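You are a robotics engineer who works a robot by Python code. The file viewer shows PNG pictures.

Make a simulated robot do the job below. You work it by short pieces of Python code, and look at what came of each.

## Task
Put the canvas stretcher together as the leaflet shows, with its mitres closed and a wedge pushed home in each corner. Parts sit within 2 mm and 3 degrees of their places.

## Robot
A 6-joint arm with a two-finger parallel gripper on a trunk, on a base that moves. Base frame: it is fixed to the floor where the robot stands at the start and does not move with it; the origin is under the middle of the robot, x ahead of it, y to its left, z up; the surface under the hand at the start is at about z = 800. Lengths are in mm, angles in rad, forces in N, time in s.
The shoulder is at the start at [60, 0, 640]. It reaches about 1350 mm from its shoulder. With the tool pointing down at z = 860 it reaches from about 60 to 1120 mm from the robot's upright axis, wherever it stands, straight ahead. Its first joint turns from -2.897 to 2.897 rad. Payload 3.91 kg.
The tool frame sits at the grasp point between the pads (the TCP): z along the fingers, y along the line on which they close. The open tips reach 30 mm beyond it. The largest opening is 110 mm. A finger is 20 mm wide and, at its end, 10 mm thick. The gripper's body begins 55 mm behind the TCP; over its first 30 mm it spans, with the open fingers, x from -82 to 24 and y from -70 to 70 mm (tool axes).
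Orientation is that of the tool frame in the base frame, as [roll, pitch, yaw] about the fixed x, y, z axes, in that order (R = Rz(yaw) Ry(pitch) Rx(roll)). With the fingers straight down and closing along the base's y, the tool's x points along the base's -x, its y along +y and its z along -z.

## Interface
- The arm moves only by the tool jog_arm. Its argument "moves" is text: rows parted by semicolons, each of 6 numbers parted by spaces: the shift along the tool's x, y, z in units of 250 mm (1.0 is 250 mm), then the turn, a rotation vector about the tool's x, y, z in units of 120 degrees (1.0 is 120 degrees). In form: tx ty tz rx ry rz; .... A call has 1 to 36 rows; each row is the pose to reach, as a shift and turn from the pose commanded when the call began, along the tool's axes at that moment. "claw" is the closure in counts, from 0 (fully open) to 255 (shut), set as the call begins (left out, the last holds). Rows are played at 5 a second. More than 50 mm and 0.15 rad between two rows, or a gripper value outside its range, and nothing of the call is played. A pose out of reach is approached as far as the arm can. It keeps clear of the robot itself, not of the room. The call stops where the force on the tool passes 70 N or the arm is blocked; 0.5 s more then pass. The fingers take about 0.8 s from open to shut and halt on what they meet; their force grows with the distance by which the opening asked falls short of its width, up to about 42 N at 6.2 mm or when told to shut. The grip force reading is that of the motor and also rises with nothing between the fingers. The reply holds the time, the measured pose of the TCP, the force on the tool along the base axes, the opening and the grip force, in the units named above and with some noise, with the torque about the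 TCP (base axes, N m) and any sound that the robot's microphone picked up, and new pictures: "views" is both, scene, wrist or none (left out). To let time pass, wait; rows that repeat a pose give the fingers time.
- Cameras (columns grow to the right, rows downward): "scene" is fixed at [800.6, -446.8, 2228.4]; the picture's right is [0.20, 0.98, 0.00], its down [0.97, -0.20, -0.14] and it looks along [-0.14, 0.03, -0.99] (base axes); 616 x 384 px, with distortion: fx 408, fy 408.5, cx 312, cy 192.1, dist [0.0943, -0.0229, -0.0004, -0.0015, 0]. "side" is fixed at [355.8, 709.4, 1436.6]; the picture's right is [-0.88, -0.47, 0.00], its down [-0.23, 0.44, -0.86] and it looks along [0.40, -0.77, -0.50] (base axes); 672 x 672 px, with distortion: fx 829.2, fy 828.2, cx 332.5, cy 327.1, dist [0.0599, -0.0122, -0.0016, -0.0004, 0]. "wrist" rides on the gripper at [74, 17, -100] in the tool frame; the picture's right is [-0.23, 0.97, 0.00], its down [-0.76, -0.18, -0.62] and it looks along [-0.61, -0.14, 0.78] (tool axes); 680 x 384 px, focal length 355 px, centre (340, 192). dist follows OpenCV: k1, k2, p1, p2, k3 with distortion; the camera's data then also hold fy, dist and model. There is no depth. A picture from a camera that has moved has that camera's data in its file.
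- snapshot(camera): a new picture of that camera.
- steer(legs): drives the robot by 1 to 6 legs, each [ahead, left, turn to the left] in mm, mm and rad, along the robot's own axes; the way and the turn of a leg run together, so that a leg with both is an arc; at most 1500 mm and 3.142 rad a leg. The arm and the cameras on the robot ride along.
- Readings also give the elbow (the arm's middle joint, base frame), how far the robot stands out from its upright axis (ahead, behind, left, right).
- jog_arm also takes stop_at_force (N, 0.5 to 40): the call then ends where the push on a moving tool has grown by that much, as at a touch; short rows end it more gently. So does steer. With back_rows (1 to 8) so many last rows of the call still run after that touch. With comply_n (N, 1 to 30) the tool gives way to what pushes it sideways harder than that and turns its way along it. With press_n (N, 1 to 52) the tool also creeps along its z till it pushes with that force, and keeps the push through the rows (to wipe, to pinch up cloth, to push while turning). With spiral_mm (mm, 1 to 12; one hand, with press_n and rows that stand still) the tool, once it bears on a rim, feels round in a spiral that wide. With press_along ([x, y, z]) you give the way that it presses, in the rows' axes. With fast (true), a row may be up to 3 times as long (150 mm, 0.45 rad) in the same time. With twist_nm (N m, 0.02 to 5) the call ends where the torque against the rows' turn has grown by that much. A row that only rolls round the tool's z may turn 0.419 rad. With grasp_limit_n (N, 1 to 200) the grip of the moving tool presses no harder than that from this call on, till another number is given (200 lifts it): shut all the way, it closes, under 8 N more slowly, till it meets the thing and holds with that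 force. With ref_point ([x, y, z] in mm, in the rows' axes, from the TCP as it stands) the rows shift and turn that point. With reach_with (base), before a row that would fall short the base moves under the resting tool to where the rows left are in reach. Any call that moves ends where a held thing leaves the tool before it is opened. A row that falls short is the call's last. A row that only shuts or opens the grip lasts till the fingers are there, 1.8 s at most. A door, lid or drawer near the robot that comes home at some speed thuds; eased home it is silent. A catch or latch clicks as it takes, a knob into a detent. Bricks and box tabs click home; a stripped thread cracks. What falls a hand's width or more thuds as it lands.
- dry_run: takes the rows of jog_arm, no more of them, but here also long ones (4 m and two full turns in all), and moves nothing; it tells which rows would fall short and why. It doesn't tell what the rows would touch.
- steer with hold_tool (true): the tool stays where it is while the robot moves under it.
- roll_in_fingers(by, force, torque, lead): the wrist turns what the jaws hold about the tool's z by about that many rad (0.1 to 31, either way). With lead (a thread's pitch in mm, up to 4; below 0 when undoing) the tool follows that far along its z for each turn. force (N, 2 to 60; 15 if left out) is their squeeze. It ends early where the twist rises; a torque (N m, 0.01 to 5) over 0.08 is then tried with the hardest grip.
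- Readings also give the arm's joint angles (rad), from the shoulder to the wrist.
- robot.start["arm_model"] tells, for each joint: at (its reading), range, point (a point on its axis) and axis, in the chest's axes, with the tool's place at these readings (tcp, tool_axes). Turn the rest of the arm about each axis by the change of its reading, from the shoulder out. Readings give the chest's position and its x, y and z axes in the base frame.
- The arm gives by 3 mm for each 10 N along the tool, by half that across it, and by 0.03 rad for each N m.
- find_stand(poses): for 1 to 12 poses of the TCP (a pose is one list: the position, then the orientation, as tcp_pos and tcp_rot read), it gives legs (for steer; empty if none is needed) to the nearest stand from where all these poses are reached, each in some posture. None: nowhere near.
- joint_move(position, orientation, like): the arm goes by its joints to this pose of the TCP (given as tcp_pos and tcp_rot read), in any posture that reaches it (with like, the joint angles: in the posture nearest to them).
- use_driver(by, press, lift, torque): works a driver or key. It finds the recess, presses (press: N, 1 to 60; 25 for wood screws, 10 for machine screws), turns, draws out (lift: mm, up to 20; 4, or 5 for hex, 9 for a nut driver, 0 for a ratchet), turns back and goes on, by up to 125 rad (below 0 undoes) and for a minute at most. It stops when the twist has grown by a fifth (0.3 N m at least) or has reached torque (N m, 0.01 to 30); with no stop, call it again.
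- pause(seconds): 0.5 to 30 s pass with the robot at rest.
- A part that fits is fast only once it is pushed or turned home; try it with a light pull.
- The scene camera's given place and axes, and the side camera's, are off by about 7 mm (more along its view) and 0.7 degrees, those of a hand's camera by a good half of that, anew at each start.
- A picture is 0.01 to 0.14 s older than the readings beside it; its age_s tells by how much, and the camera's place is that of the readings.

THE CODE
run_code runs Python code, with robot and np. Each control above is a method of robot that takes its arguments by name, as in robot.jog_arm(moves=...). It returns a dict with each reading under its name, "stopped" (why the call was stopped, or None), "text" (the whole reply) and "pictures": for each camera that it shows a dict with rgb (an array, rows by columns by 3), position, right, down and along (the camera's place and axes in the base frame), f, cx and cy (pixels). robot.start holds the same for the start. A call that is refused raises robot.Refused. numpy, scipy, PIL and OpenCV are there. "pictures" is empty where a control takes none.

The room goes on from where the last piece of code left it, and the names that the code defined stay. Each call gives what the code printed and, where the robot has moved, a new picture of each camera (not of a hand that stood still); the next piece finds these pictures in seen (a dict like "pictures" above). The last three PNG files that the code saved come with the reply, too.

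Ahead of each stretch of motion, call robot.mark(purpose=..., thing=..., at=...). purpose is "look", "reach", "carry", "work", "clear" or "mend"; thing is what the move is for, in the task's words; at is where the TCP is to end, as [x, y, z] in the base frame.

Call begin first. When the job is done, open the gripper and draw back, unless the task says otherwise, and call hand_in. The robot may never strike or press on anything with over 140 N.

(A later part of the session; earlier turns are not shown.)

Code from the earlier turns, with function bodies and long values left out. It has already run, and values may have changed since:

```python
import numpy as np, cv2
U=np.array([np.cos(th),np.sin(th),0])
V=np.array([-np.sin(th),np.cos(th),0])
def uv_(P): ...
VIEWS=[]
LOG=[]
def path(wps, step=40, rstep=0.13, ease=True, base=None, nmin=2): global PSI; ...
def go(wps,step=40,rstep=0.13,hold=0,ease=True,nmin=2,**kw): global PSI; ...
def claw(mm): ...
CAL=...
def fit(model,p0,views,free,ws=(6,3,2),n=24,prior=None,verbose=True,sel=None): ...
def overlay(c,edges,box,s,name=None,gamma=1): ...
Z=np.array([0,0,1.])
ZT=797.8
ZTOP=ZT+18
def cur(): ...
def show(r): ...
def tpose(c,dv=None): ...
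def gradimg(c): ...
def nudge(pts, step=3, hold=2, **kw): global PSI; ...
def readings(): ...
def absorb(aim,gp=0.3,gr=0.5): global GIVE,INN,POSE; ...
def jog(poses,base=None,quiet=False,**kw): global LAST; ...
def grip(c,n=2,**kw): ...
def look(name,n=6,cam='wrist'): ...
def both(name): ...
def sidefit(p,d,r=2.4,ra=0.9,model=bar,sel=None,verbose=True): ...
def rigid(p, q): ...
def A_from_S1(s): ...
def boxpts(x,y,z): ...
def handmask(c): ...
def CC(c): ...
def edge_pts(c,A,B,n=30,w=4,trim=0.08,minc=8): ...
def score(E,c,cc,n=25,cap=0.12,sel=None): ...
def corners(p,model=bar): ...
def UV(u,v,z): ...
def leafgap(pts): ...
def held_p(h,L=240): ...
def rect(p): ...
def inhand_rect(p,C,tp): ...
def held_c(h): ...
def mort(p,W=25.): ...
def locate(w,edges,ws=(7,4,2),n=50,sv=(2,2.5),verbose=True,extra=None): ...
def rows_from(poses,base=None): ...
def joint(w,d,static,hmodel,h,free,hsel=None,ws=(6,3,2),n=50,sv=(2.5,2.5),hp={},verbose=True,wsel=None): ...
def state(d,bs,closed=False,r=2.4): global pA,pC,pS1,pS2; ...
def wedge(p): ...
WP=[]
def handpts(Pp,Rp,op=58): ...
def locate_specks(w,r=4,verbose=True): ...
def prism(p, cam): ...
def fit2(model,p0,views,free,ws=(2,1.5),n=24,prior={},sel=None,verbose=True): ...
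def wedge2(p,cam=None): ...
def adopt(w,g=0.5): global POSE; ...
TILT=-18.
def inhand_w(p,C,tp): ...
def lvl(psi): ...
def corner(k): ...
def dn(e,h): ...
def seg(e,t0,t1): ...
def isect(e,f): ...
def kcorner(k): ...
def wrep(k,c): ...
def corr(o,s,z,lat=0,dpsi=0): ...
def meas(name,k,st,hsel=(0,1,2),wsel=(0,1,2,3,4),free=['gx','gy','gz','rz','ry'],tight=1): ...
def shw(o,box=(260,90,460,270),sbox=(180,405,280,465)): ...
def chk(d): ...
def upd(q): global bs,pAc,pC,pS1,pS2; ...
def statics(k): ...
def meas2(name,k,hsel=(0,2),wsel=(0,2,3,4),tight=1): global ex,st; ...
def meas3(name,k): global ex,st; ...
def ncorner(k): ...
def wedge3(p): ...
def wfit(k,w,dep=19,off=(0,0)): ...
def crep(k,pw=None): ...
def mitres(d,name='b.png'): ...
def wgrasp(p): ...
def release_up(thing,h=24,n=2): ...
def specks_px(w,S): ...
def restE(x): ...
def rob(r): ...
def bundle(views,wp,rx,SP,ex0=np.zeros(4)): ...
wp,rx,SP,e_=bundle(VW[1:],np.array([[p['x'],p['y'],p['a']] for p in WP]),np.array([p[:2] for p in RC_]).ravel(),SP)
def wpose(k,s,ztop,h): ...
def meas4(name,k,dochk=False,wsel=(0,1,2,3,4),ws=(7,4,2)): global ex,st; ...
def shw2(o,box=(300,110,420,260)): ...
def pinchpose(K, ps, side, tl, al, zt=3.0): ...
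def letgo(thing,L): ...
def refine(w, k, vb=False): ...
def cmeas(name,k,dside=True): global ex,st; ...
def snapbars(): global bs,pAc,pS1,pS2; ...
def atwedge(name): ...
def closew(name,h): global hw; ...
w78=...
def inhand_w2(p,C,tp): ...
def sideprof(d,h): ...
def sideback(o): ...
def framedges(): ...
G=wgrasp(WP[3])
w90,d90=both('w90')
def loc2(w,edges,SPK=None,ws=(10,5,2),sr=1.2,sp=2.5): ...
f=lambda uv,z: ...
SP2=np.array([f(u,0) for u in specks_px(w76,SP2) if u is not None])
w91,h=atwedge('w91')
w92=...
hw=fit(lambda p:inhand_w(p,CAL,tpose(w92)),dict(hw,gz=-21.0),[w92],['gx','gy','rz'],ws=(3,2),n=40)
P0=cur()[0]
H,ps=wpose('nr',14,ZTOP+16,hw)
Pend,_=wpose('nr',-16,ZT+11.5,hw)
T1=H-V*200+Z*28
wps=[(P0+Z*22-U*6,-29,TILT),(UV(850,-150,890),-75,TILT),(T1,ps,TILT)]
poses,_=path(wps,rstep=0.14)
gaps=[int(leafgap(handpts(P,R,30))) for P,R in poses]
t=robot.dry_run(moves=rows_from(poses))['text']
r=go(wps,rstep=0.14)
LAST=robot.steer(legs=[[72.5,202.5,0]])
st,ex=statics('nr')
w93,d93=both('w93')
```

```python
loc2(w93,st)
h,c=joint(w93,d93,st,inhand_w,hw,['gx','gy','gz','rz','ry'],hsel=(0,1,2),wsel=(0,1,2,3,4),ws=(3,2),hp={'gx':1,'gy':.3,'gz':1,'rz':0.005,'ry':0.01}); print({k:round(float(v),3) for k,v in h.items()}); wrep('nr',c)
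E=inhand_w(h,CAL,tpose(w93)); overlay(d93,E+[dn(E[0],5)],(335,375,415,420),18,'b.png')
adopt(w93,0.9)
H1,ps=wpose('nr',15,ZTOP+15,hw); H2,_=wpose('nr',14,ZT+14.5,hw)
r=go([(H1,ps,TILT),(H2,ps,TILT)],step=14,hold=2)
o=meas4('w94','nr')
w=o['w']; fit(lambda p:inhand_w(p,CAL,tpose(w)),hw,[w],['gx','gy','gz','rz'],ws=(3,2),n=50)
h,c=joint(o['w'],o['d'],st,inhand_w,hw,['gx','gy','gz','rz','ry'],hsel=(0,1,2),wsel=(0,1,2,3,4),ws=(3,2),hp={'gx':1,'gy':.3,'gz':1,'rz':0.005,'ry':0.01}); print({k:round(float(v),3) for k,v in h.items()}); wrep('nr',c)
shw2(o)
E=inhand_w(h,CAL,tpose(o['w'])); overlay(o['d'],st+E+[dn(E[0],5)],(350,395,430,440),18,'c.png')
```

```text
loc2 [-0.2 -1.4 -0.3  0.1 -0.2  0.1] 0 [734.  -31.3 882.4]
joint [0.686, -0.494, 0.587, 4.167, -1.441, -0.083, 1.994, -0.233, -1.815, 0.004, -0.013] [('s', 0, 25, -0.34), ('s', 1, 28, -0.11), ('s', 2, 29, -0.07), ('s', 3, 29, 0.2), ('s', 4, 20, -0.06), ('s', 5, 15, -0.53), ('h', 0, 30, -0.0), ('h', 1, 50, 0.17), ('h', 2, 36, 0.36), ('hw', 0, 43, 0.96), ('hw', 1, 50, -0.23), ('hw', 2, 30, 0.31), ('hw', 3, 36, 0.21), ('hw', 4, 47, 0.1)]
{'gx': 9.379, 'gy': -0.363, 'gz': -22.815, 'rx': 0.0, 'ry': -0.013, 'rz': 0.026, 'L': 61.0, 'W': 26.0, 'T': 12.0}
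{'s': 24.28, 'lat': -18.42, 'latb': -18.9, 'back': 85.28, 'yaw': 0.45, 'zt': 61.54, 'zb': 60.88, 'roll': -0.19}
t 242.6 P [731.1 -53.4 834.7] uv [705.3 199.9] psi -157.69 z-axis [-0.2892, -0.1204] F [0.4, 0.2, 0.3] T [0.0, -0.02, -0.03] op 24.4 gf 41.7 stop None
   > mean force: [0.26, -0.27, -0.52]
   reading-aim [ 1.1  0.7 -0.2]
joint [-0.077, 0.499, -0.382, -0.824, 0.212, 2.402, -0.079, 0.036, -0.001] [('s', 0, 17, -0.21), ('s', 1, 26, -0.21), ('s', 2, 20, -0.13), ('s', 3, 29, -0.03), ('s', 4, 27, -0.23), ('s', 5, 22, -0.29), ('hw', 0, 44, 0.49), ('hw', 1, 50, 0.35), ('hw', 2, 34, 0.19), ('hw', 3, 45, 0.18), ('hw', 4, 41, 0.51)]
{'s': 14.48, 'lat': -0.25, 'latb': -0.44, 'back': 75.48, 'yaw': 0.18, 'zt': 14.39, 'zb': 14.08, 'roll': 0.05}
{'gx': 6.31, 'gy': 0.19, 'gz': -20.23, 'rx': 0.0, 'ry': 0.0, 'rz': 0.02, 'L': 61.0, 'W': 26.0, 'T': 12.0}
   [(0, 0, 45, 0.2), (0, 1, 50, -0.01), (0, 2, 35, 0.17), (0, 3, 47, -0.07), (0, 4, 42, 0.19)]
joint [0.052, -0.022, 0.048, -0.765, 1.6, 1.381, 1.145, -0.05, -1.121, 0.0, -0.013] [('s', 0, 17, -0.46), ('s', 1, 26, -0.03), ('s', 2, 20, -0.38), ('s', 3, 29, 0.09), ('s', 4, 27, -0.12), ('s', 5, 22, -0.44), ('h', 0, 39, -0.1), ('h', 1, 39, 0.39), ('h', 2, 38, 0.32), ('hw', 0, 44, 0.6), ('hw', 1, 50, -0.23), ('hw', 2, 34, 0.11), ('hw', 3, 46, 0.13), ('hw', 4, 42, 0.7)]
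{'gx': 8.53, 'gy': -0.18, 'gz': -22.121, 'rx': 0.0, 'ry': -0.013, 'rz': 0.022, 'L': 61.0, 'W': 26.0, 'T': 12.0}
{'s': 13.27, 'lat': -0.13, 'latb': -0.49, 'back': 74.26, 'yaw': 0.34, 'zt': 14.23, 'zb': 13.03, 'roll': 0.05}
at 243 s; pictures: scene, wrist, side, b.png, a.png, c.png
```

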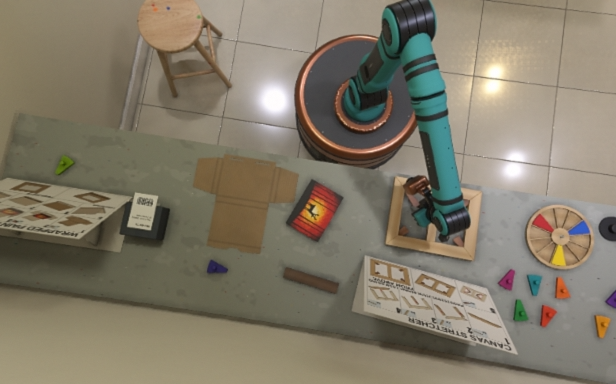

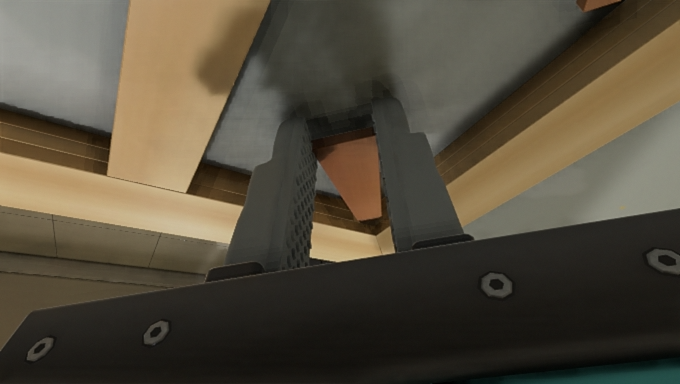

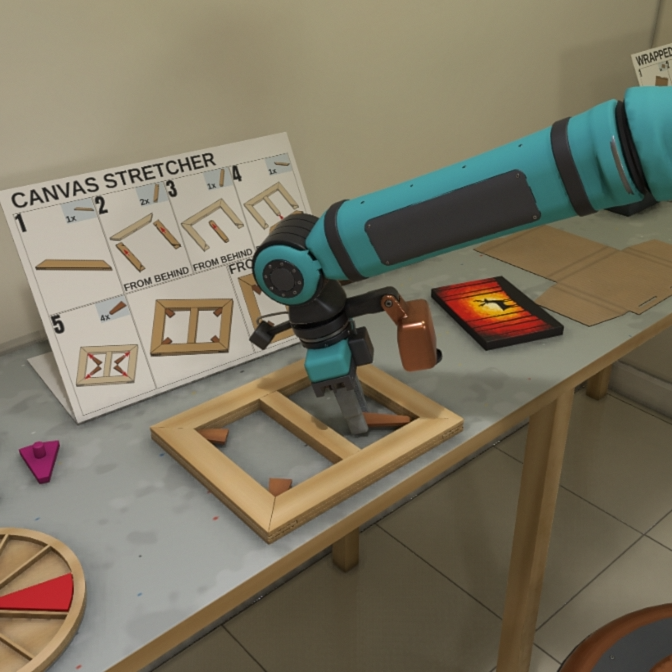

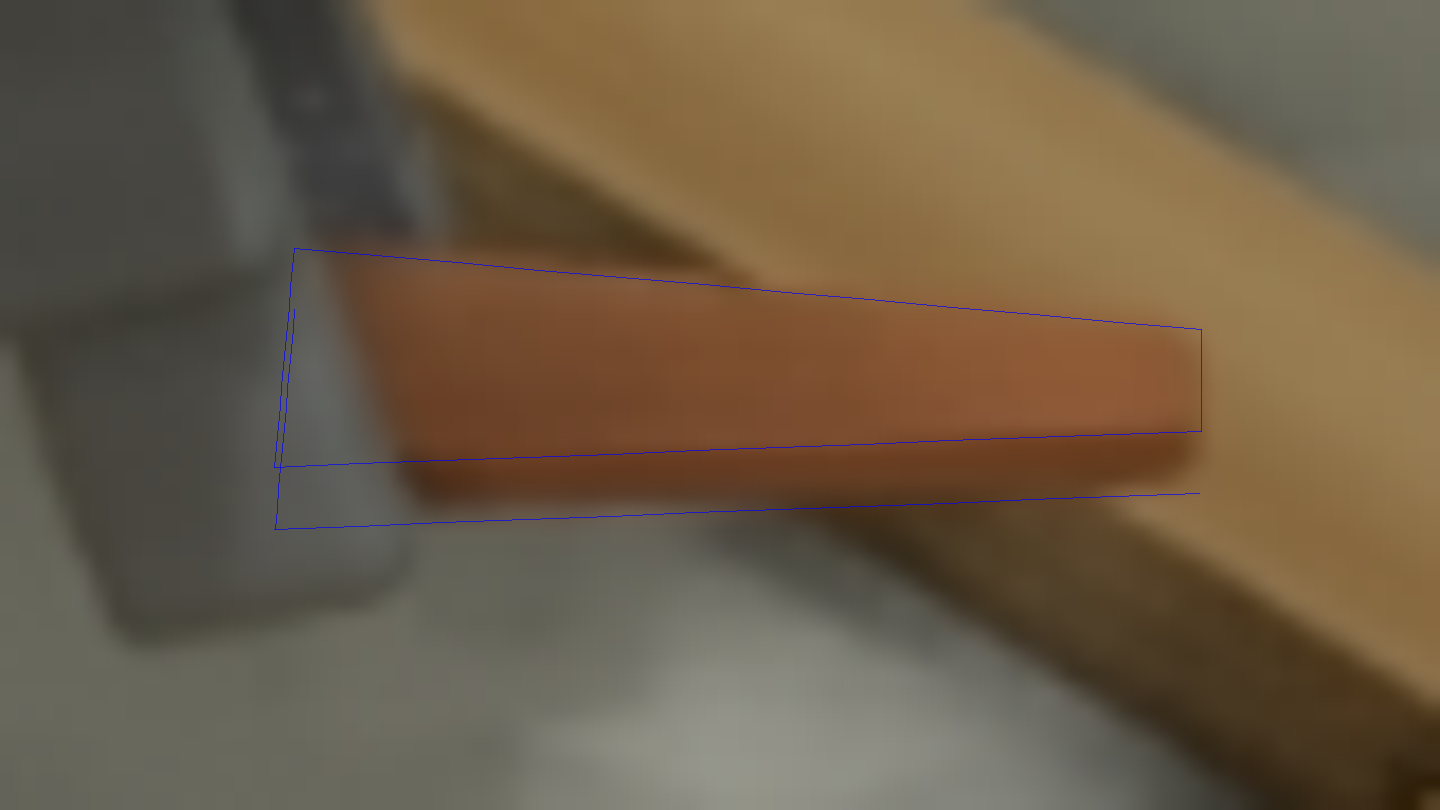

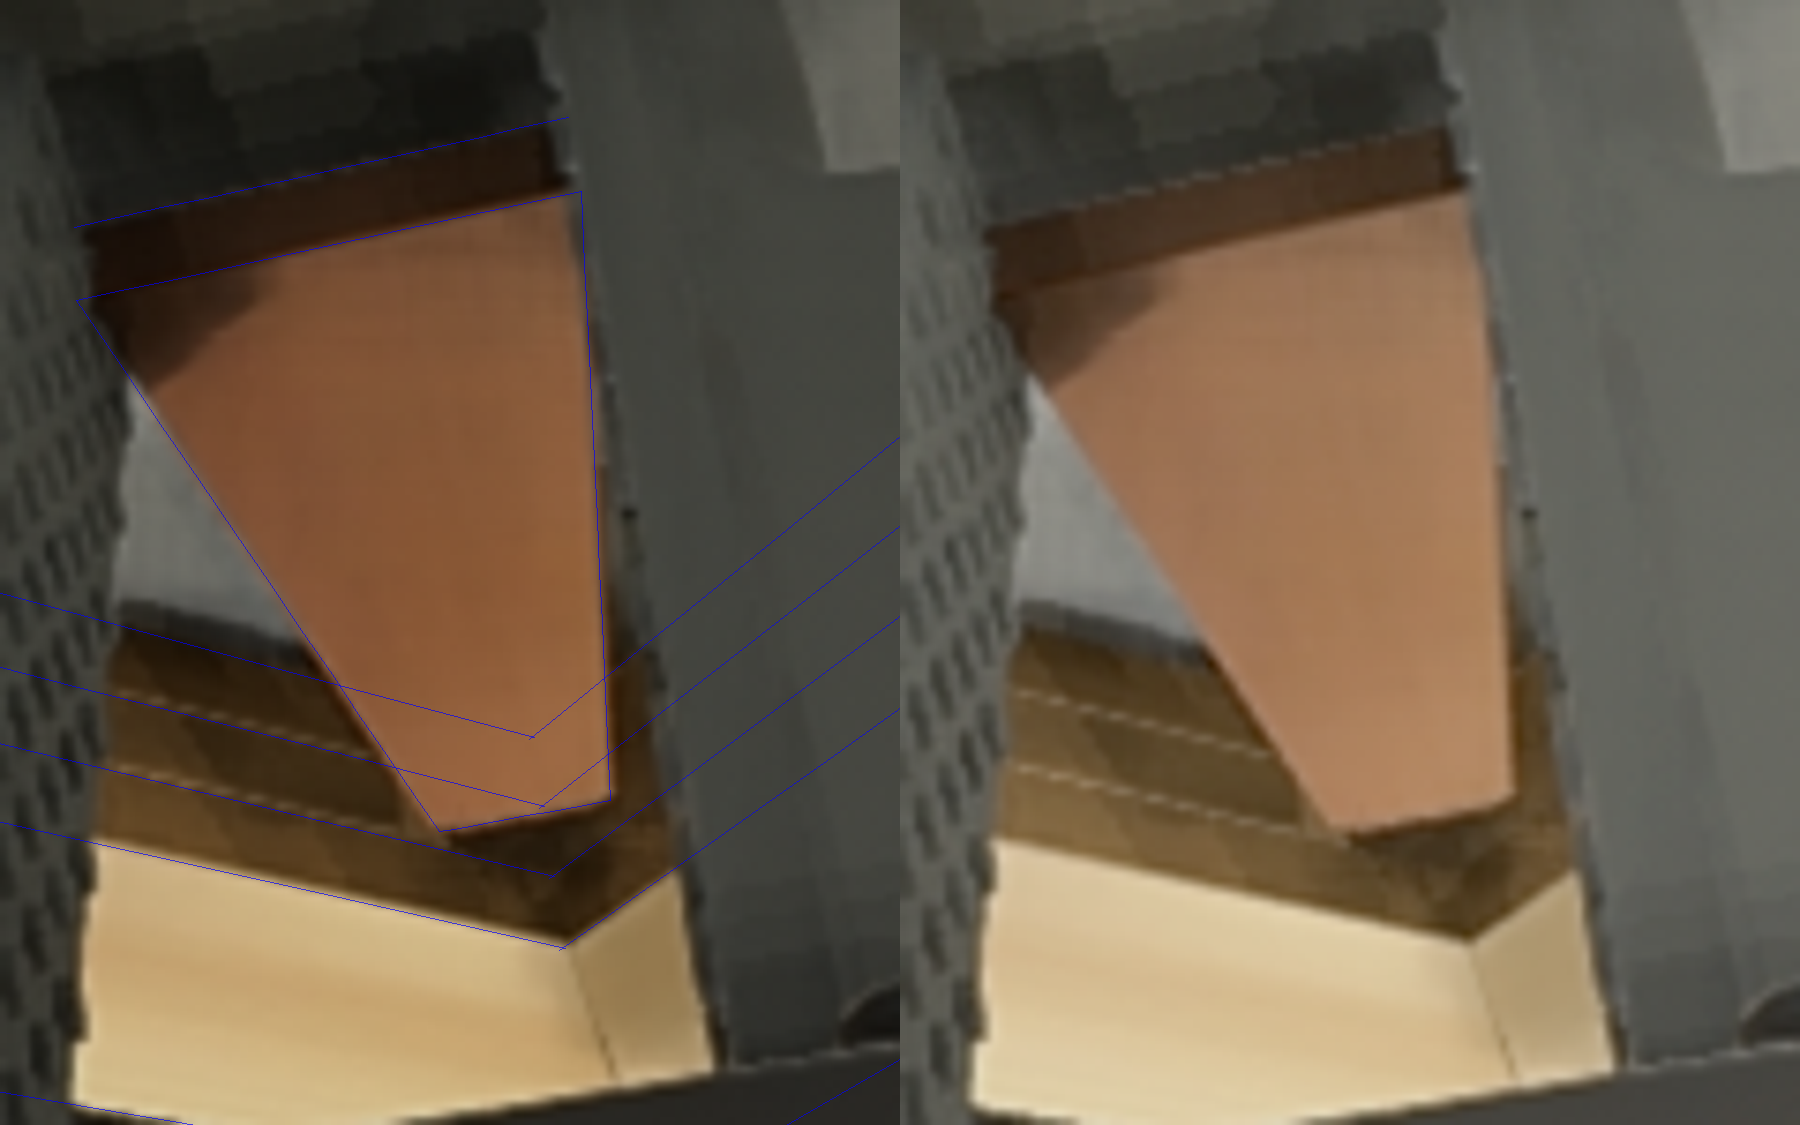

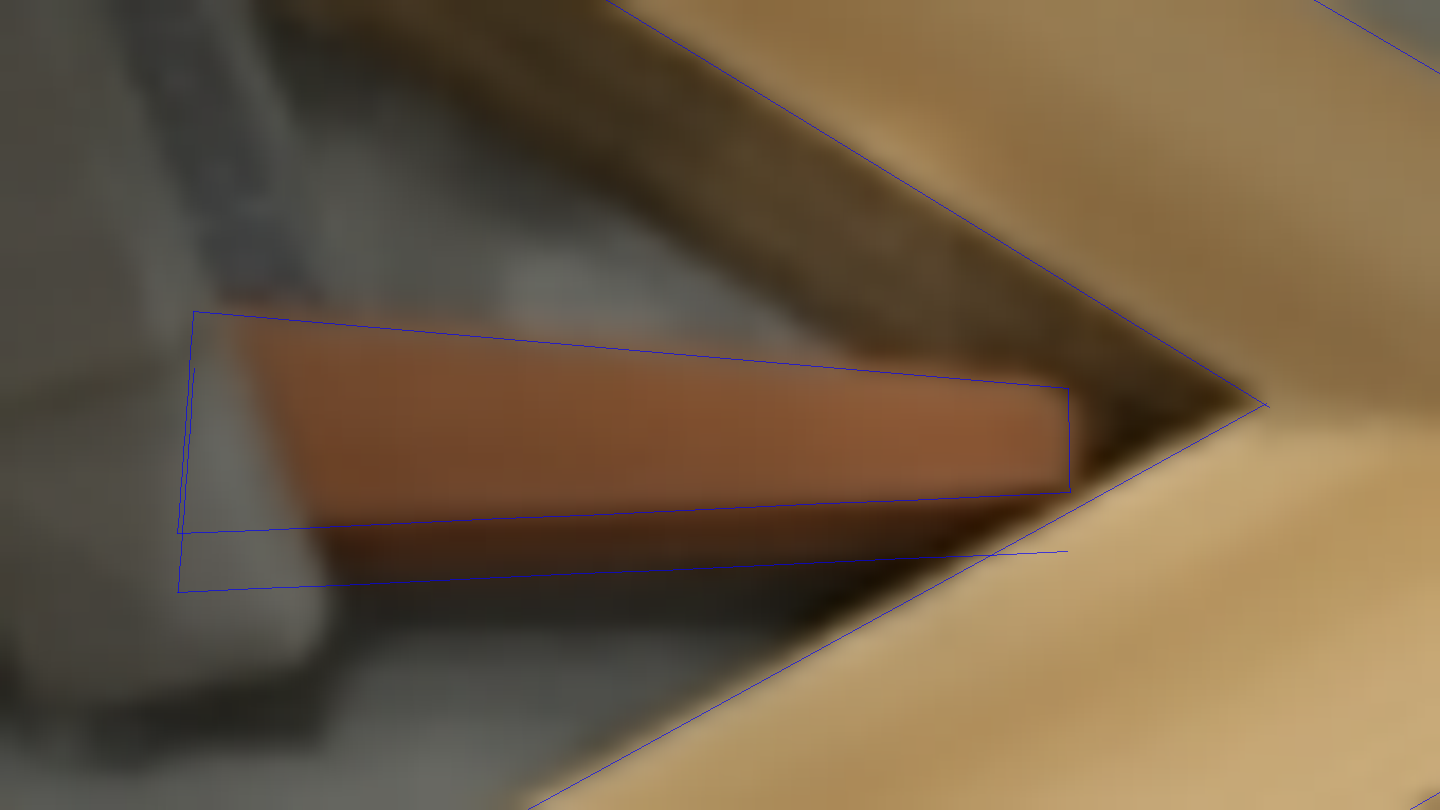

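```python
w=o['w']; h,c=joint(w,o['d'],st,inhand_w,hw,['gx','gy','rz'],hsel=(),wsel=(0,1,2,3,4),ws=(4,2),hp={'gx':.3,'gy':.2,'rz':0.005}); hw=dict(h)
adopt(w,0.7); Lk=o['L']
r=nudge([(Lk@[1,0.1,-2.3],0),(Lk@[2.5,0.2,-2.75],0),(Lk@[6.8,0.25,-2.8],0)],step=2.5,hold=2)
o=meas4('w95','nr',ws=(5,3,2)); 
h,c=joint(o['w'],o['d'],st,inhand_w,hw,['gx','gy','gz','rz'],hsel=(0,1,2),wsel=(0,1,2,3,4),ws=(3,2),hp={'gx':1,'gy':.3,'gz':1,'rz':0.005}); print({k:round(float(v),3) for k,v in h.items()}); wrep('nr',c)
shw2(o)
```

```text
joint [-0.058, 0.043, -0.057, 0.245, -1.201, -0.645, -0.079, 0.036, -0.001] [('s', 0, 17, -0.22), ('s', 1, 26, -0.19), ('s', 2, 20, -0.18), ('s', 3, 29, -0.04), ('s', 4, 27, -0.26), ('s', 5, 22, -0.3), ('hw', 0, 44, 0.48), ('hw', 1, 50, 0.35), ('hw', 2, 34, 0.19), ('hw', 3, 45, 0.18), ('hw', 4, 41, 0.51)]
t 244.7 P [724.8 -56.4 831.5] uv [700.4 194.9] psi -157.60 z-axis [-0.2906, -0.1226] F [-0.2, -0.6, -0.5] T [0.01, 0.03, 0.01] op 24.4 gf 42.1 stop None
   > mean force: [0.15, -0.01, 0.22]
   reading-aim [-0.6 -1.6 -0.4]
joint [-0.104, -0.166, -0.13, 0.67, -1.347, 0.829, -0.043, 0.033, -0.001] [('s', 0, 15, -0.29), ('s', 1, 24, -0.24), ('s', 2, 19, -0.16), ('s', 3, 29, -0.05), ('s', 4, 25, -0.26), ('s', 5, 20, -0.32), ('hw', 0, 44, 0.41), ('hw', 1, 50, 0.18), ('hw', 2, 35, 0.19), ('hw', 3, 45, 0.09), ('hw', 4, 24, 0.43)]
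{'s': 7.17, 'lat': 0.6, 'latb': 0.45, 'back': 68.17, 'yaw': 0.14, 'zt': 11.46, 'zb': 11.14, 'roll': 0.06}
joint [-0.307, 0.137, -0.076, -0.782, -1.049, 0.082, -0.333, 0.03, 0.224, -0.0] [('s', 0, 16, -0.19), ('s', 1, 24, -0.14), ('s', 2, 19, -0.1), ('s', 3, 29, -0.11), ('s', 4, 25, -0.35), ('s', 5, 20, -0.37), ('h', 0, 36, 0.21), ('h', 1, 12, -1.25), ('h', 2, 36, 0.08), ('hw', 0, 44, 0.36), ('hw', 1, 50, 0.07), ('hw', 2, 35, 0.16), ('hw', 3, 45, 0.01), ('hw', 4, 24, 0.33)]
{'gx': 6.973, 'gy': -0.064, 'gz': -20.776, 'rx': 0.0, 'ry': 0.0, 'rz': 0.02, 'L': 61.0, 'W': 26.0, 'T': 12.0}
{'s': 7.25, 'lat': 0.42, 'latb': 0.23, 'back': 68.25, 'yaw': 0.18, 'zt': 11.56, 'zb': 11.28, 'roll': 0.09}
at 245 s; pictures: scene, wrist, side, a.png
```

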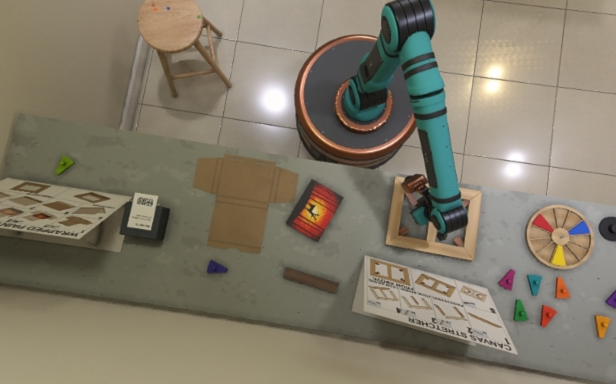

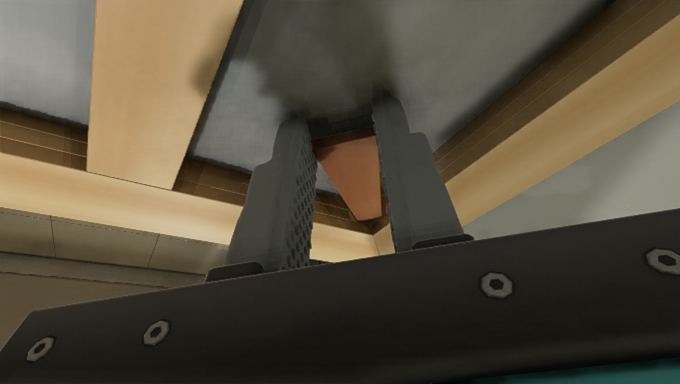

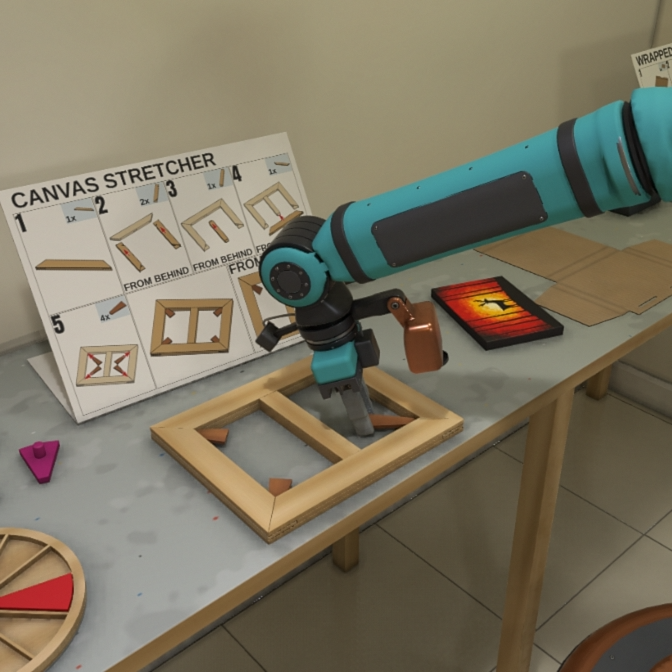

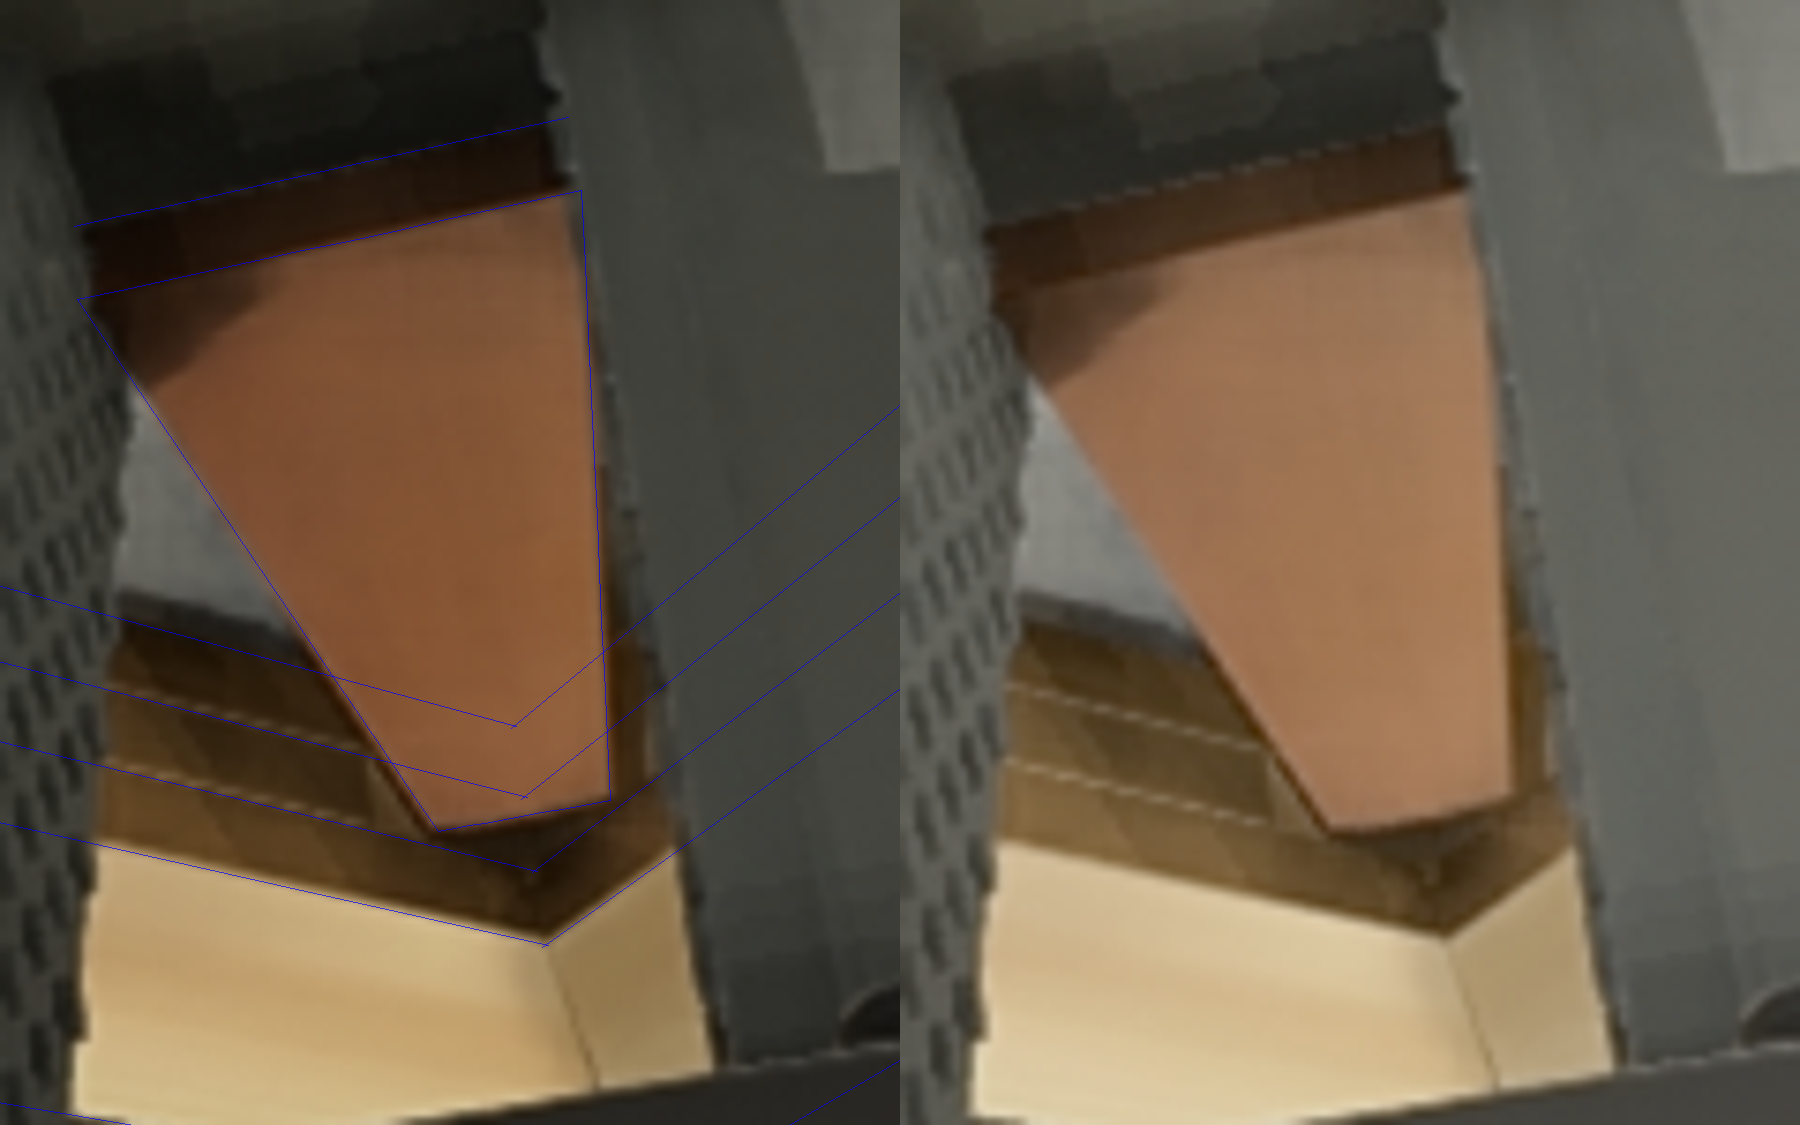

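```python
adopt(o['w'],0.7)
robot.mark(purpose='work',thing='push the fourth wedge into the near right corner',at=[float(x) for x in Pend])
r=nudge([(Lk@[1.2,-0.2,-0.2],0),(Lk@[4,-0.4,-0.2],0)],step=1.5,hold=3)
o=meas4('w96','nr',dochk=True,wsel=(0,2,3,4),ws=(5,3,2)); shw2(o)
```

```text
t 246.0 P [720.8 -58.3 831.2] uv [697.3 191.7] psi -157.61 z-axis [-0.2902, -0.1233] F [-0.1, -0.2, 0.3] T [0.02, 0.0, 0.0] op 24.4 gf 42.6 stop None
   > mean force: [-0.26, 0.49, 0.13]
   reading-aim [ 0.5 -2.2  0.3]
A [-2.1 -0.5] was [-2.1 -0.5] | B [240.  237.8] was [240.  237.8] | S1 [150.3 150.7] was [150.4 150.7] | S2 [-149.  -150.3] was [-149.1 -149.9] | C [-14.  -13.2] was [-13.9 -13.2] | 
joint [-0.203, -0.933, 0.107, 1.283, -0.426, 0.842, -0.037, 0.027, -0.002] [('s', 0, 16, -0.31), ('s', 1, 24, -0.33), ('s', 2, 20, -0.13), ('s', 3, 28, -0.08), ('s', 4, 23, -0.25), ('s', 5, 18, -0.42), ('hw', 0, 44, 0.39), ('hw', 2, 35, 0.26), ('hw', 3, 45, 0.09), ('hw', 4, 21, 0.34)]
{'s': 2.55, 'lat': 1.16, 'latb': 1.11, 'back': 63.55, 'yaw': 0.04, 'zt': 11.49, 'zb': 11.14, 'roll': 0.06}
at 246 s; pictures: scene, wrist, side, a.png
```

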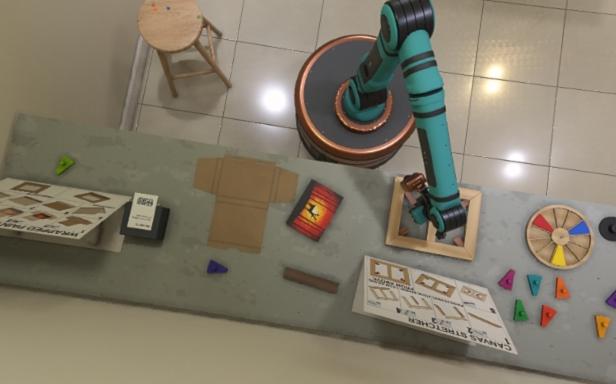

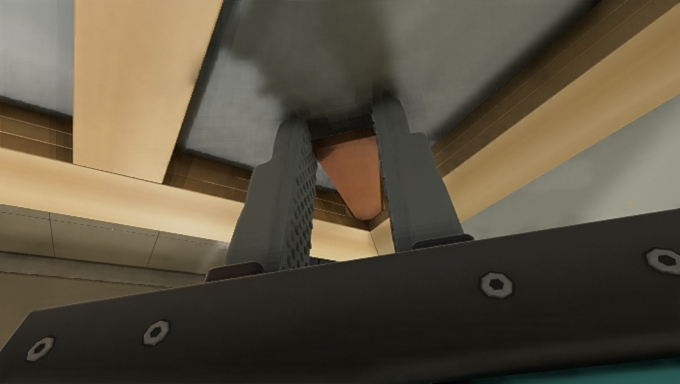

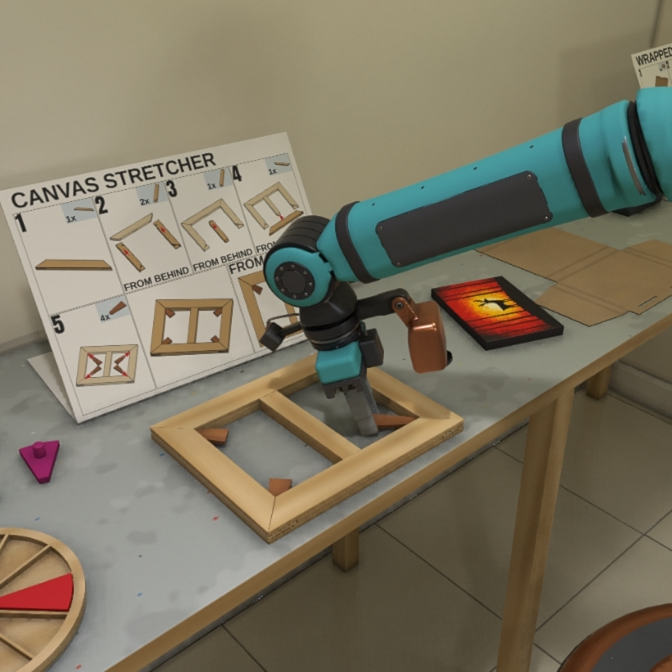

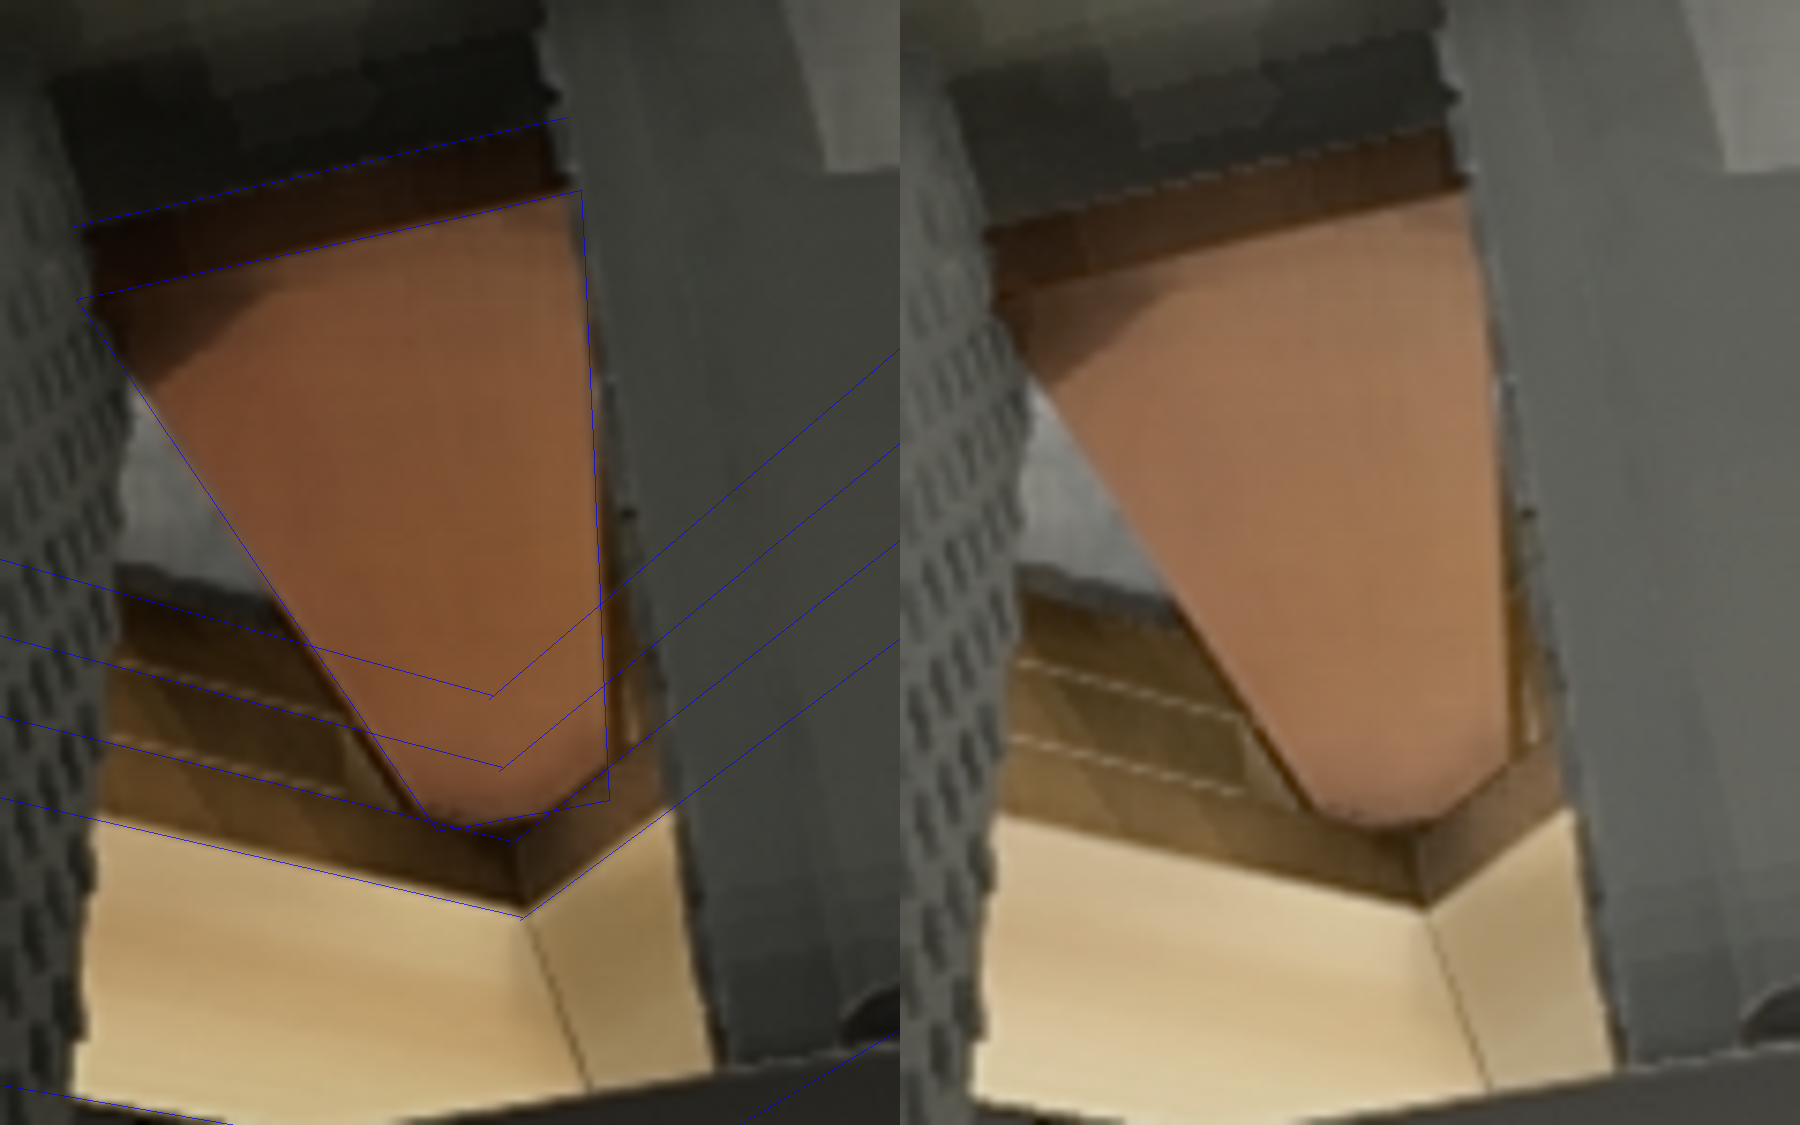

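```python
import inspect
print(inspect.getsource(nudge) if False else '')
adopt(o['w'],0.7); nudge([(Lk@[3,-0.8,0],0),(Lk@[9,-1.3,-0.1],0)],step=2.5,hold=3)
o=meas4('w97','nr',dochk=True,wsel=(3,4),ws=(5,3,2)); shw2(o)
```

```text
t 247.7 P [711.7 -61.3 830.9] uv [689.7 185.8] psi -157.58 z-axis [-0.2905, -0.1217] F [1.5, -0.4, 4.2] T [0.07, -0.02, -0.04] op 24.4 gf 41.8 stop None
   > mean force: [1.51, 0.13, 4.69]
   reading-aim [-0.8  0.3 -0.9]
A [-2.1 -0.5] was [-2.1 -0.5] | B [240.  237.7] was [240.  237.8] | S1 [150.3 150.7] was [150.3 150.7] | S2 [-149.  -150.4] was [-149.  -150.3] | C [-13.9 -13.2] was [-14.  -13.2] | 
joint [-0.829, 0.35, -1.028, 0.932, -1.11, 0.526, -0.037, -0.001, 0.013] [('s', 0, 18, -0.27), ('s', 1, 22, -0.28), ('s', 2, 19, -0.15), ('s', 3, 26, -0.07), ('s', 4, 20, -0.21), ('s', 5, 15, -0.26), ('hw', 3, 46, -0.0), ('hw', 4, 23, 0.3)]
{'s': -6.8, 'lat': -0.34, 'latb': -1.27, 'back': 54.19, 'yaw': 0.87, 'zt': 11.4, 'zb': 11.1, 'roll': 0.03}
at 248 s; pictures: scene, wrist, side, a.png
```

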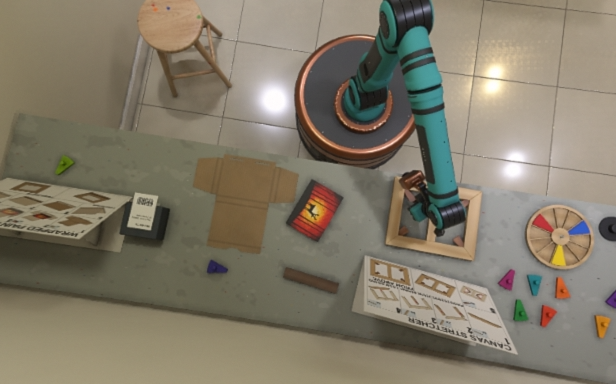

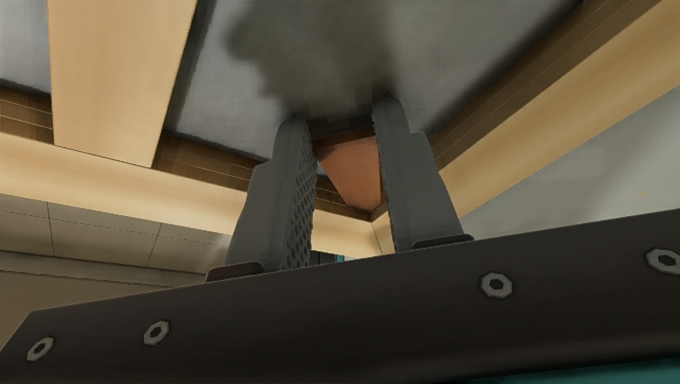

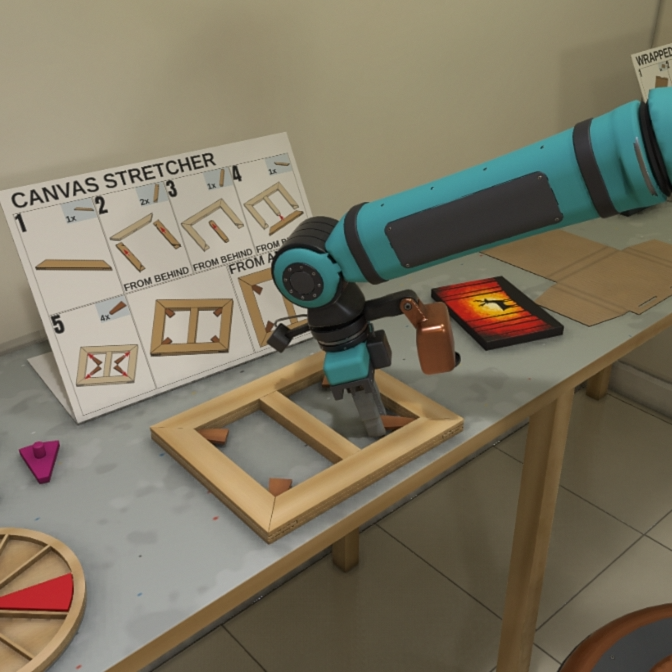

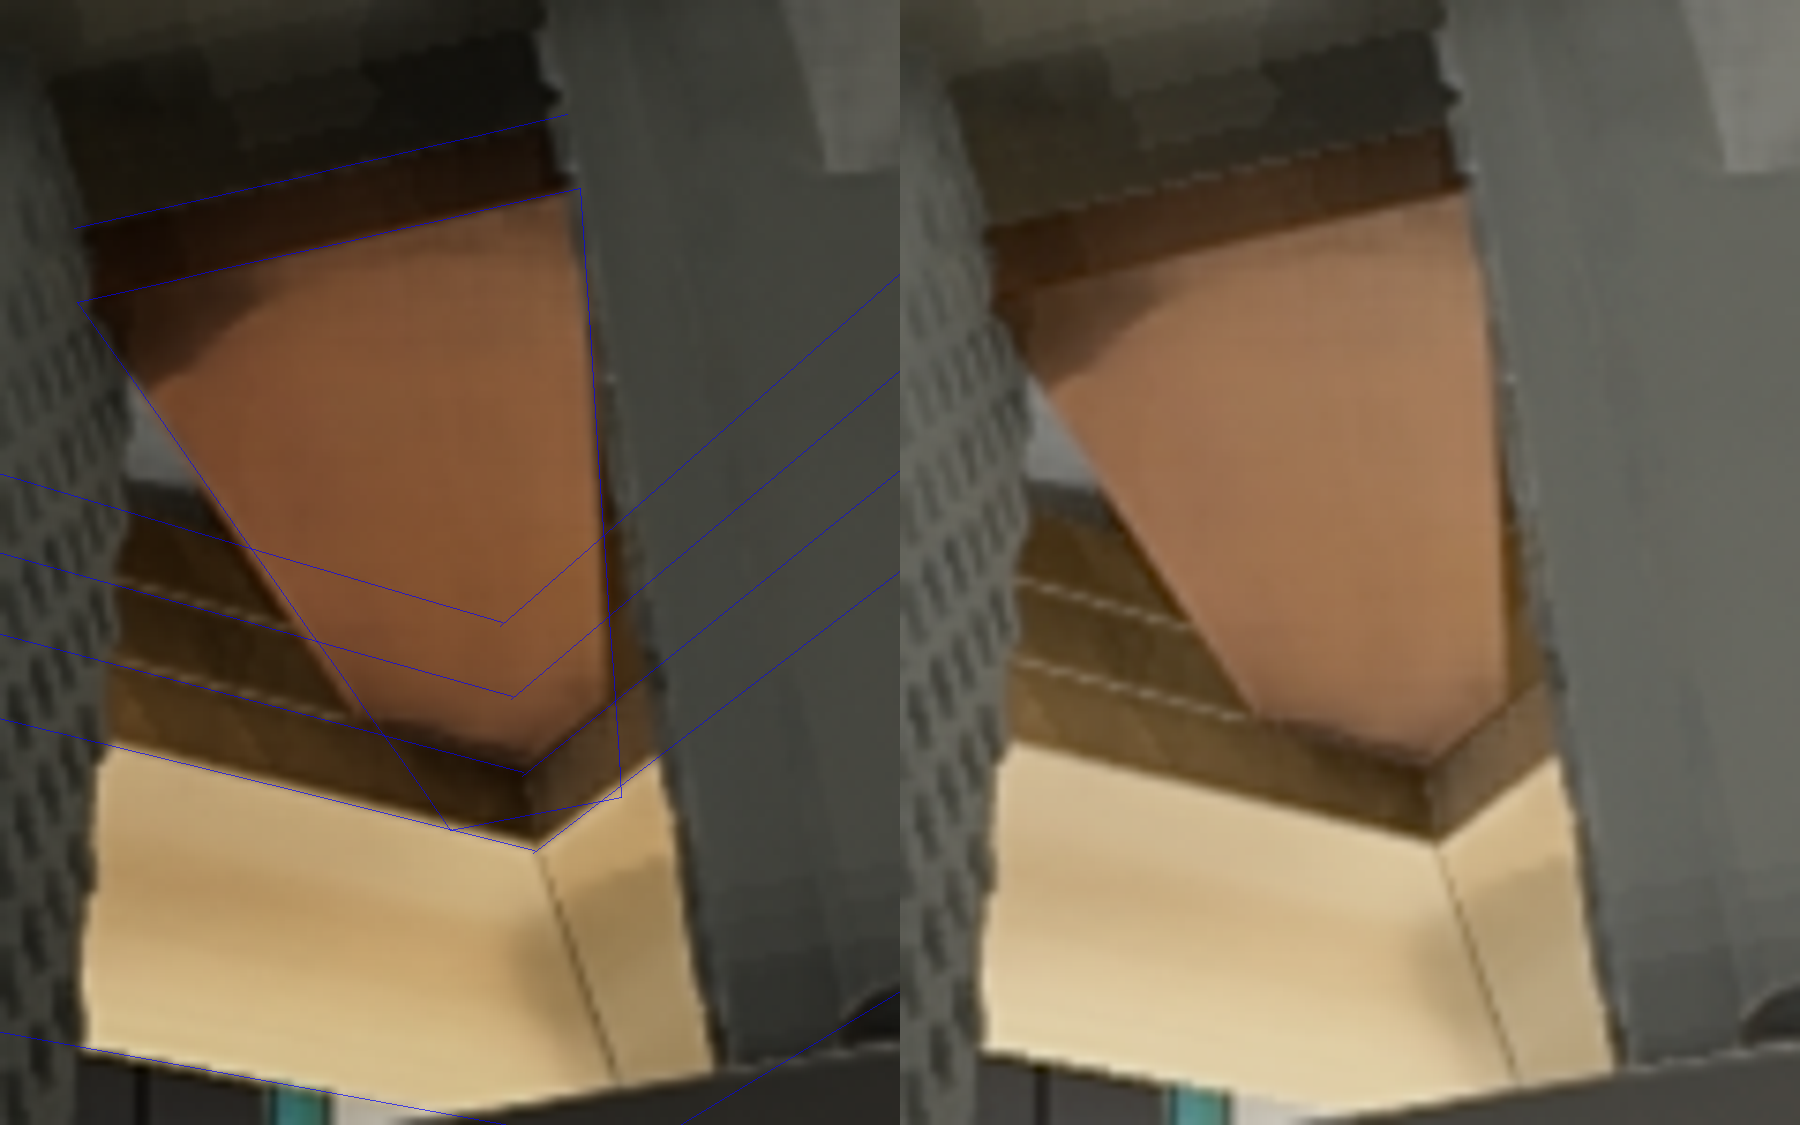

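```python
adopt(o['w'],0.7); nudge([(Lk@[2,0.1,0.3],0),(Lk@[9,0.4,0.3],0)],step=2.5,hold=3)
o=meas4('w98','nr',dochk=True,wsel=(3,4),ws=(5,3,2)); shw2(o)
```

```text
t 249.2 P [703.7 -65.  830.5] uv [683.5 179.6] psi -157.56 z-axis [-0.2902, -0.1209] F [1.9, 1.1, 3.0] T [0.06, 0.03, -0.02] op 24.4 gf 41.9 stop None
   > mean force: [0.8, 0.5, 3.0]
   reading-aim [ 2.3 -0.   0. ]
A [-2.4 -0.4] was [-2.1 -0.5] | B [240.1 237.7] was [240.  237.7] | S1 [150.3 150.7] was [150.3 150.7] | S2 [-149.2 -150.4] was [-149.  -150.4] | C [-13.9 -13.2] was [-13.9 -13.2] | 
joint [0.021, 0.251, -0.117, 1.21, -0.924, -0.784, -0.01, -0.0, 0.006] [('s', 0, 19, -0.29), ('s', 1, 21, -0.33), ('s', 2, 19, -0.08), ('s', 3, 24, -0.02), ('s', 4, 17, -0.31), ('s', 5, 12, -0.48), ('hw', 3, 46, 0.05), ('hw', 4, 21, -0.4)]
{'s': -14.9, 'lat': -0.12, 'latb': -0.61, 'back': 46.09, 'yaw': 0.47, 'zt': 11.36, 'zb': 11.1, 'roll': 0.0}
at 249 s; pictures: scene, wrist, side, a.png
```

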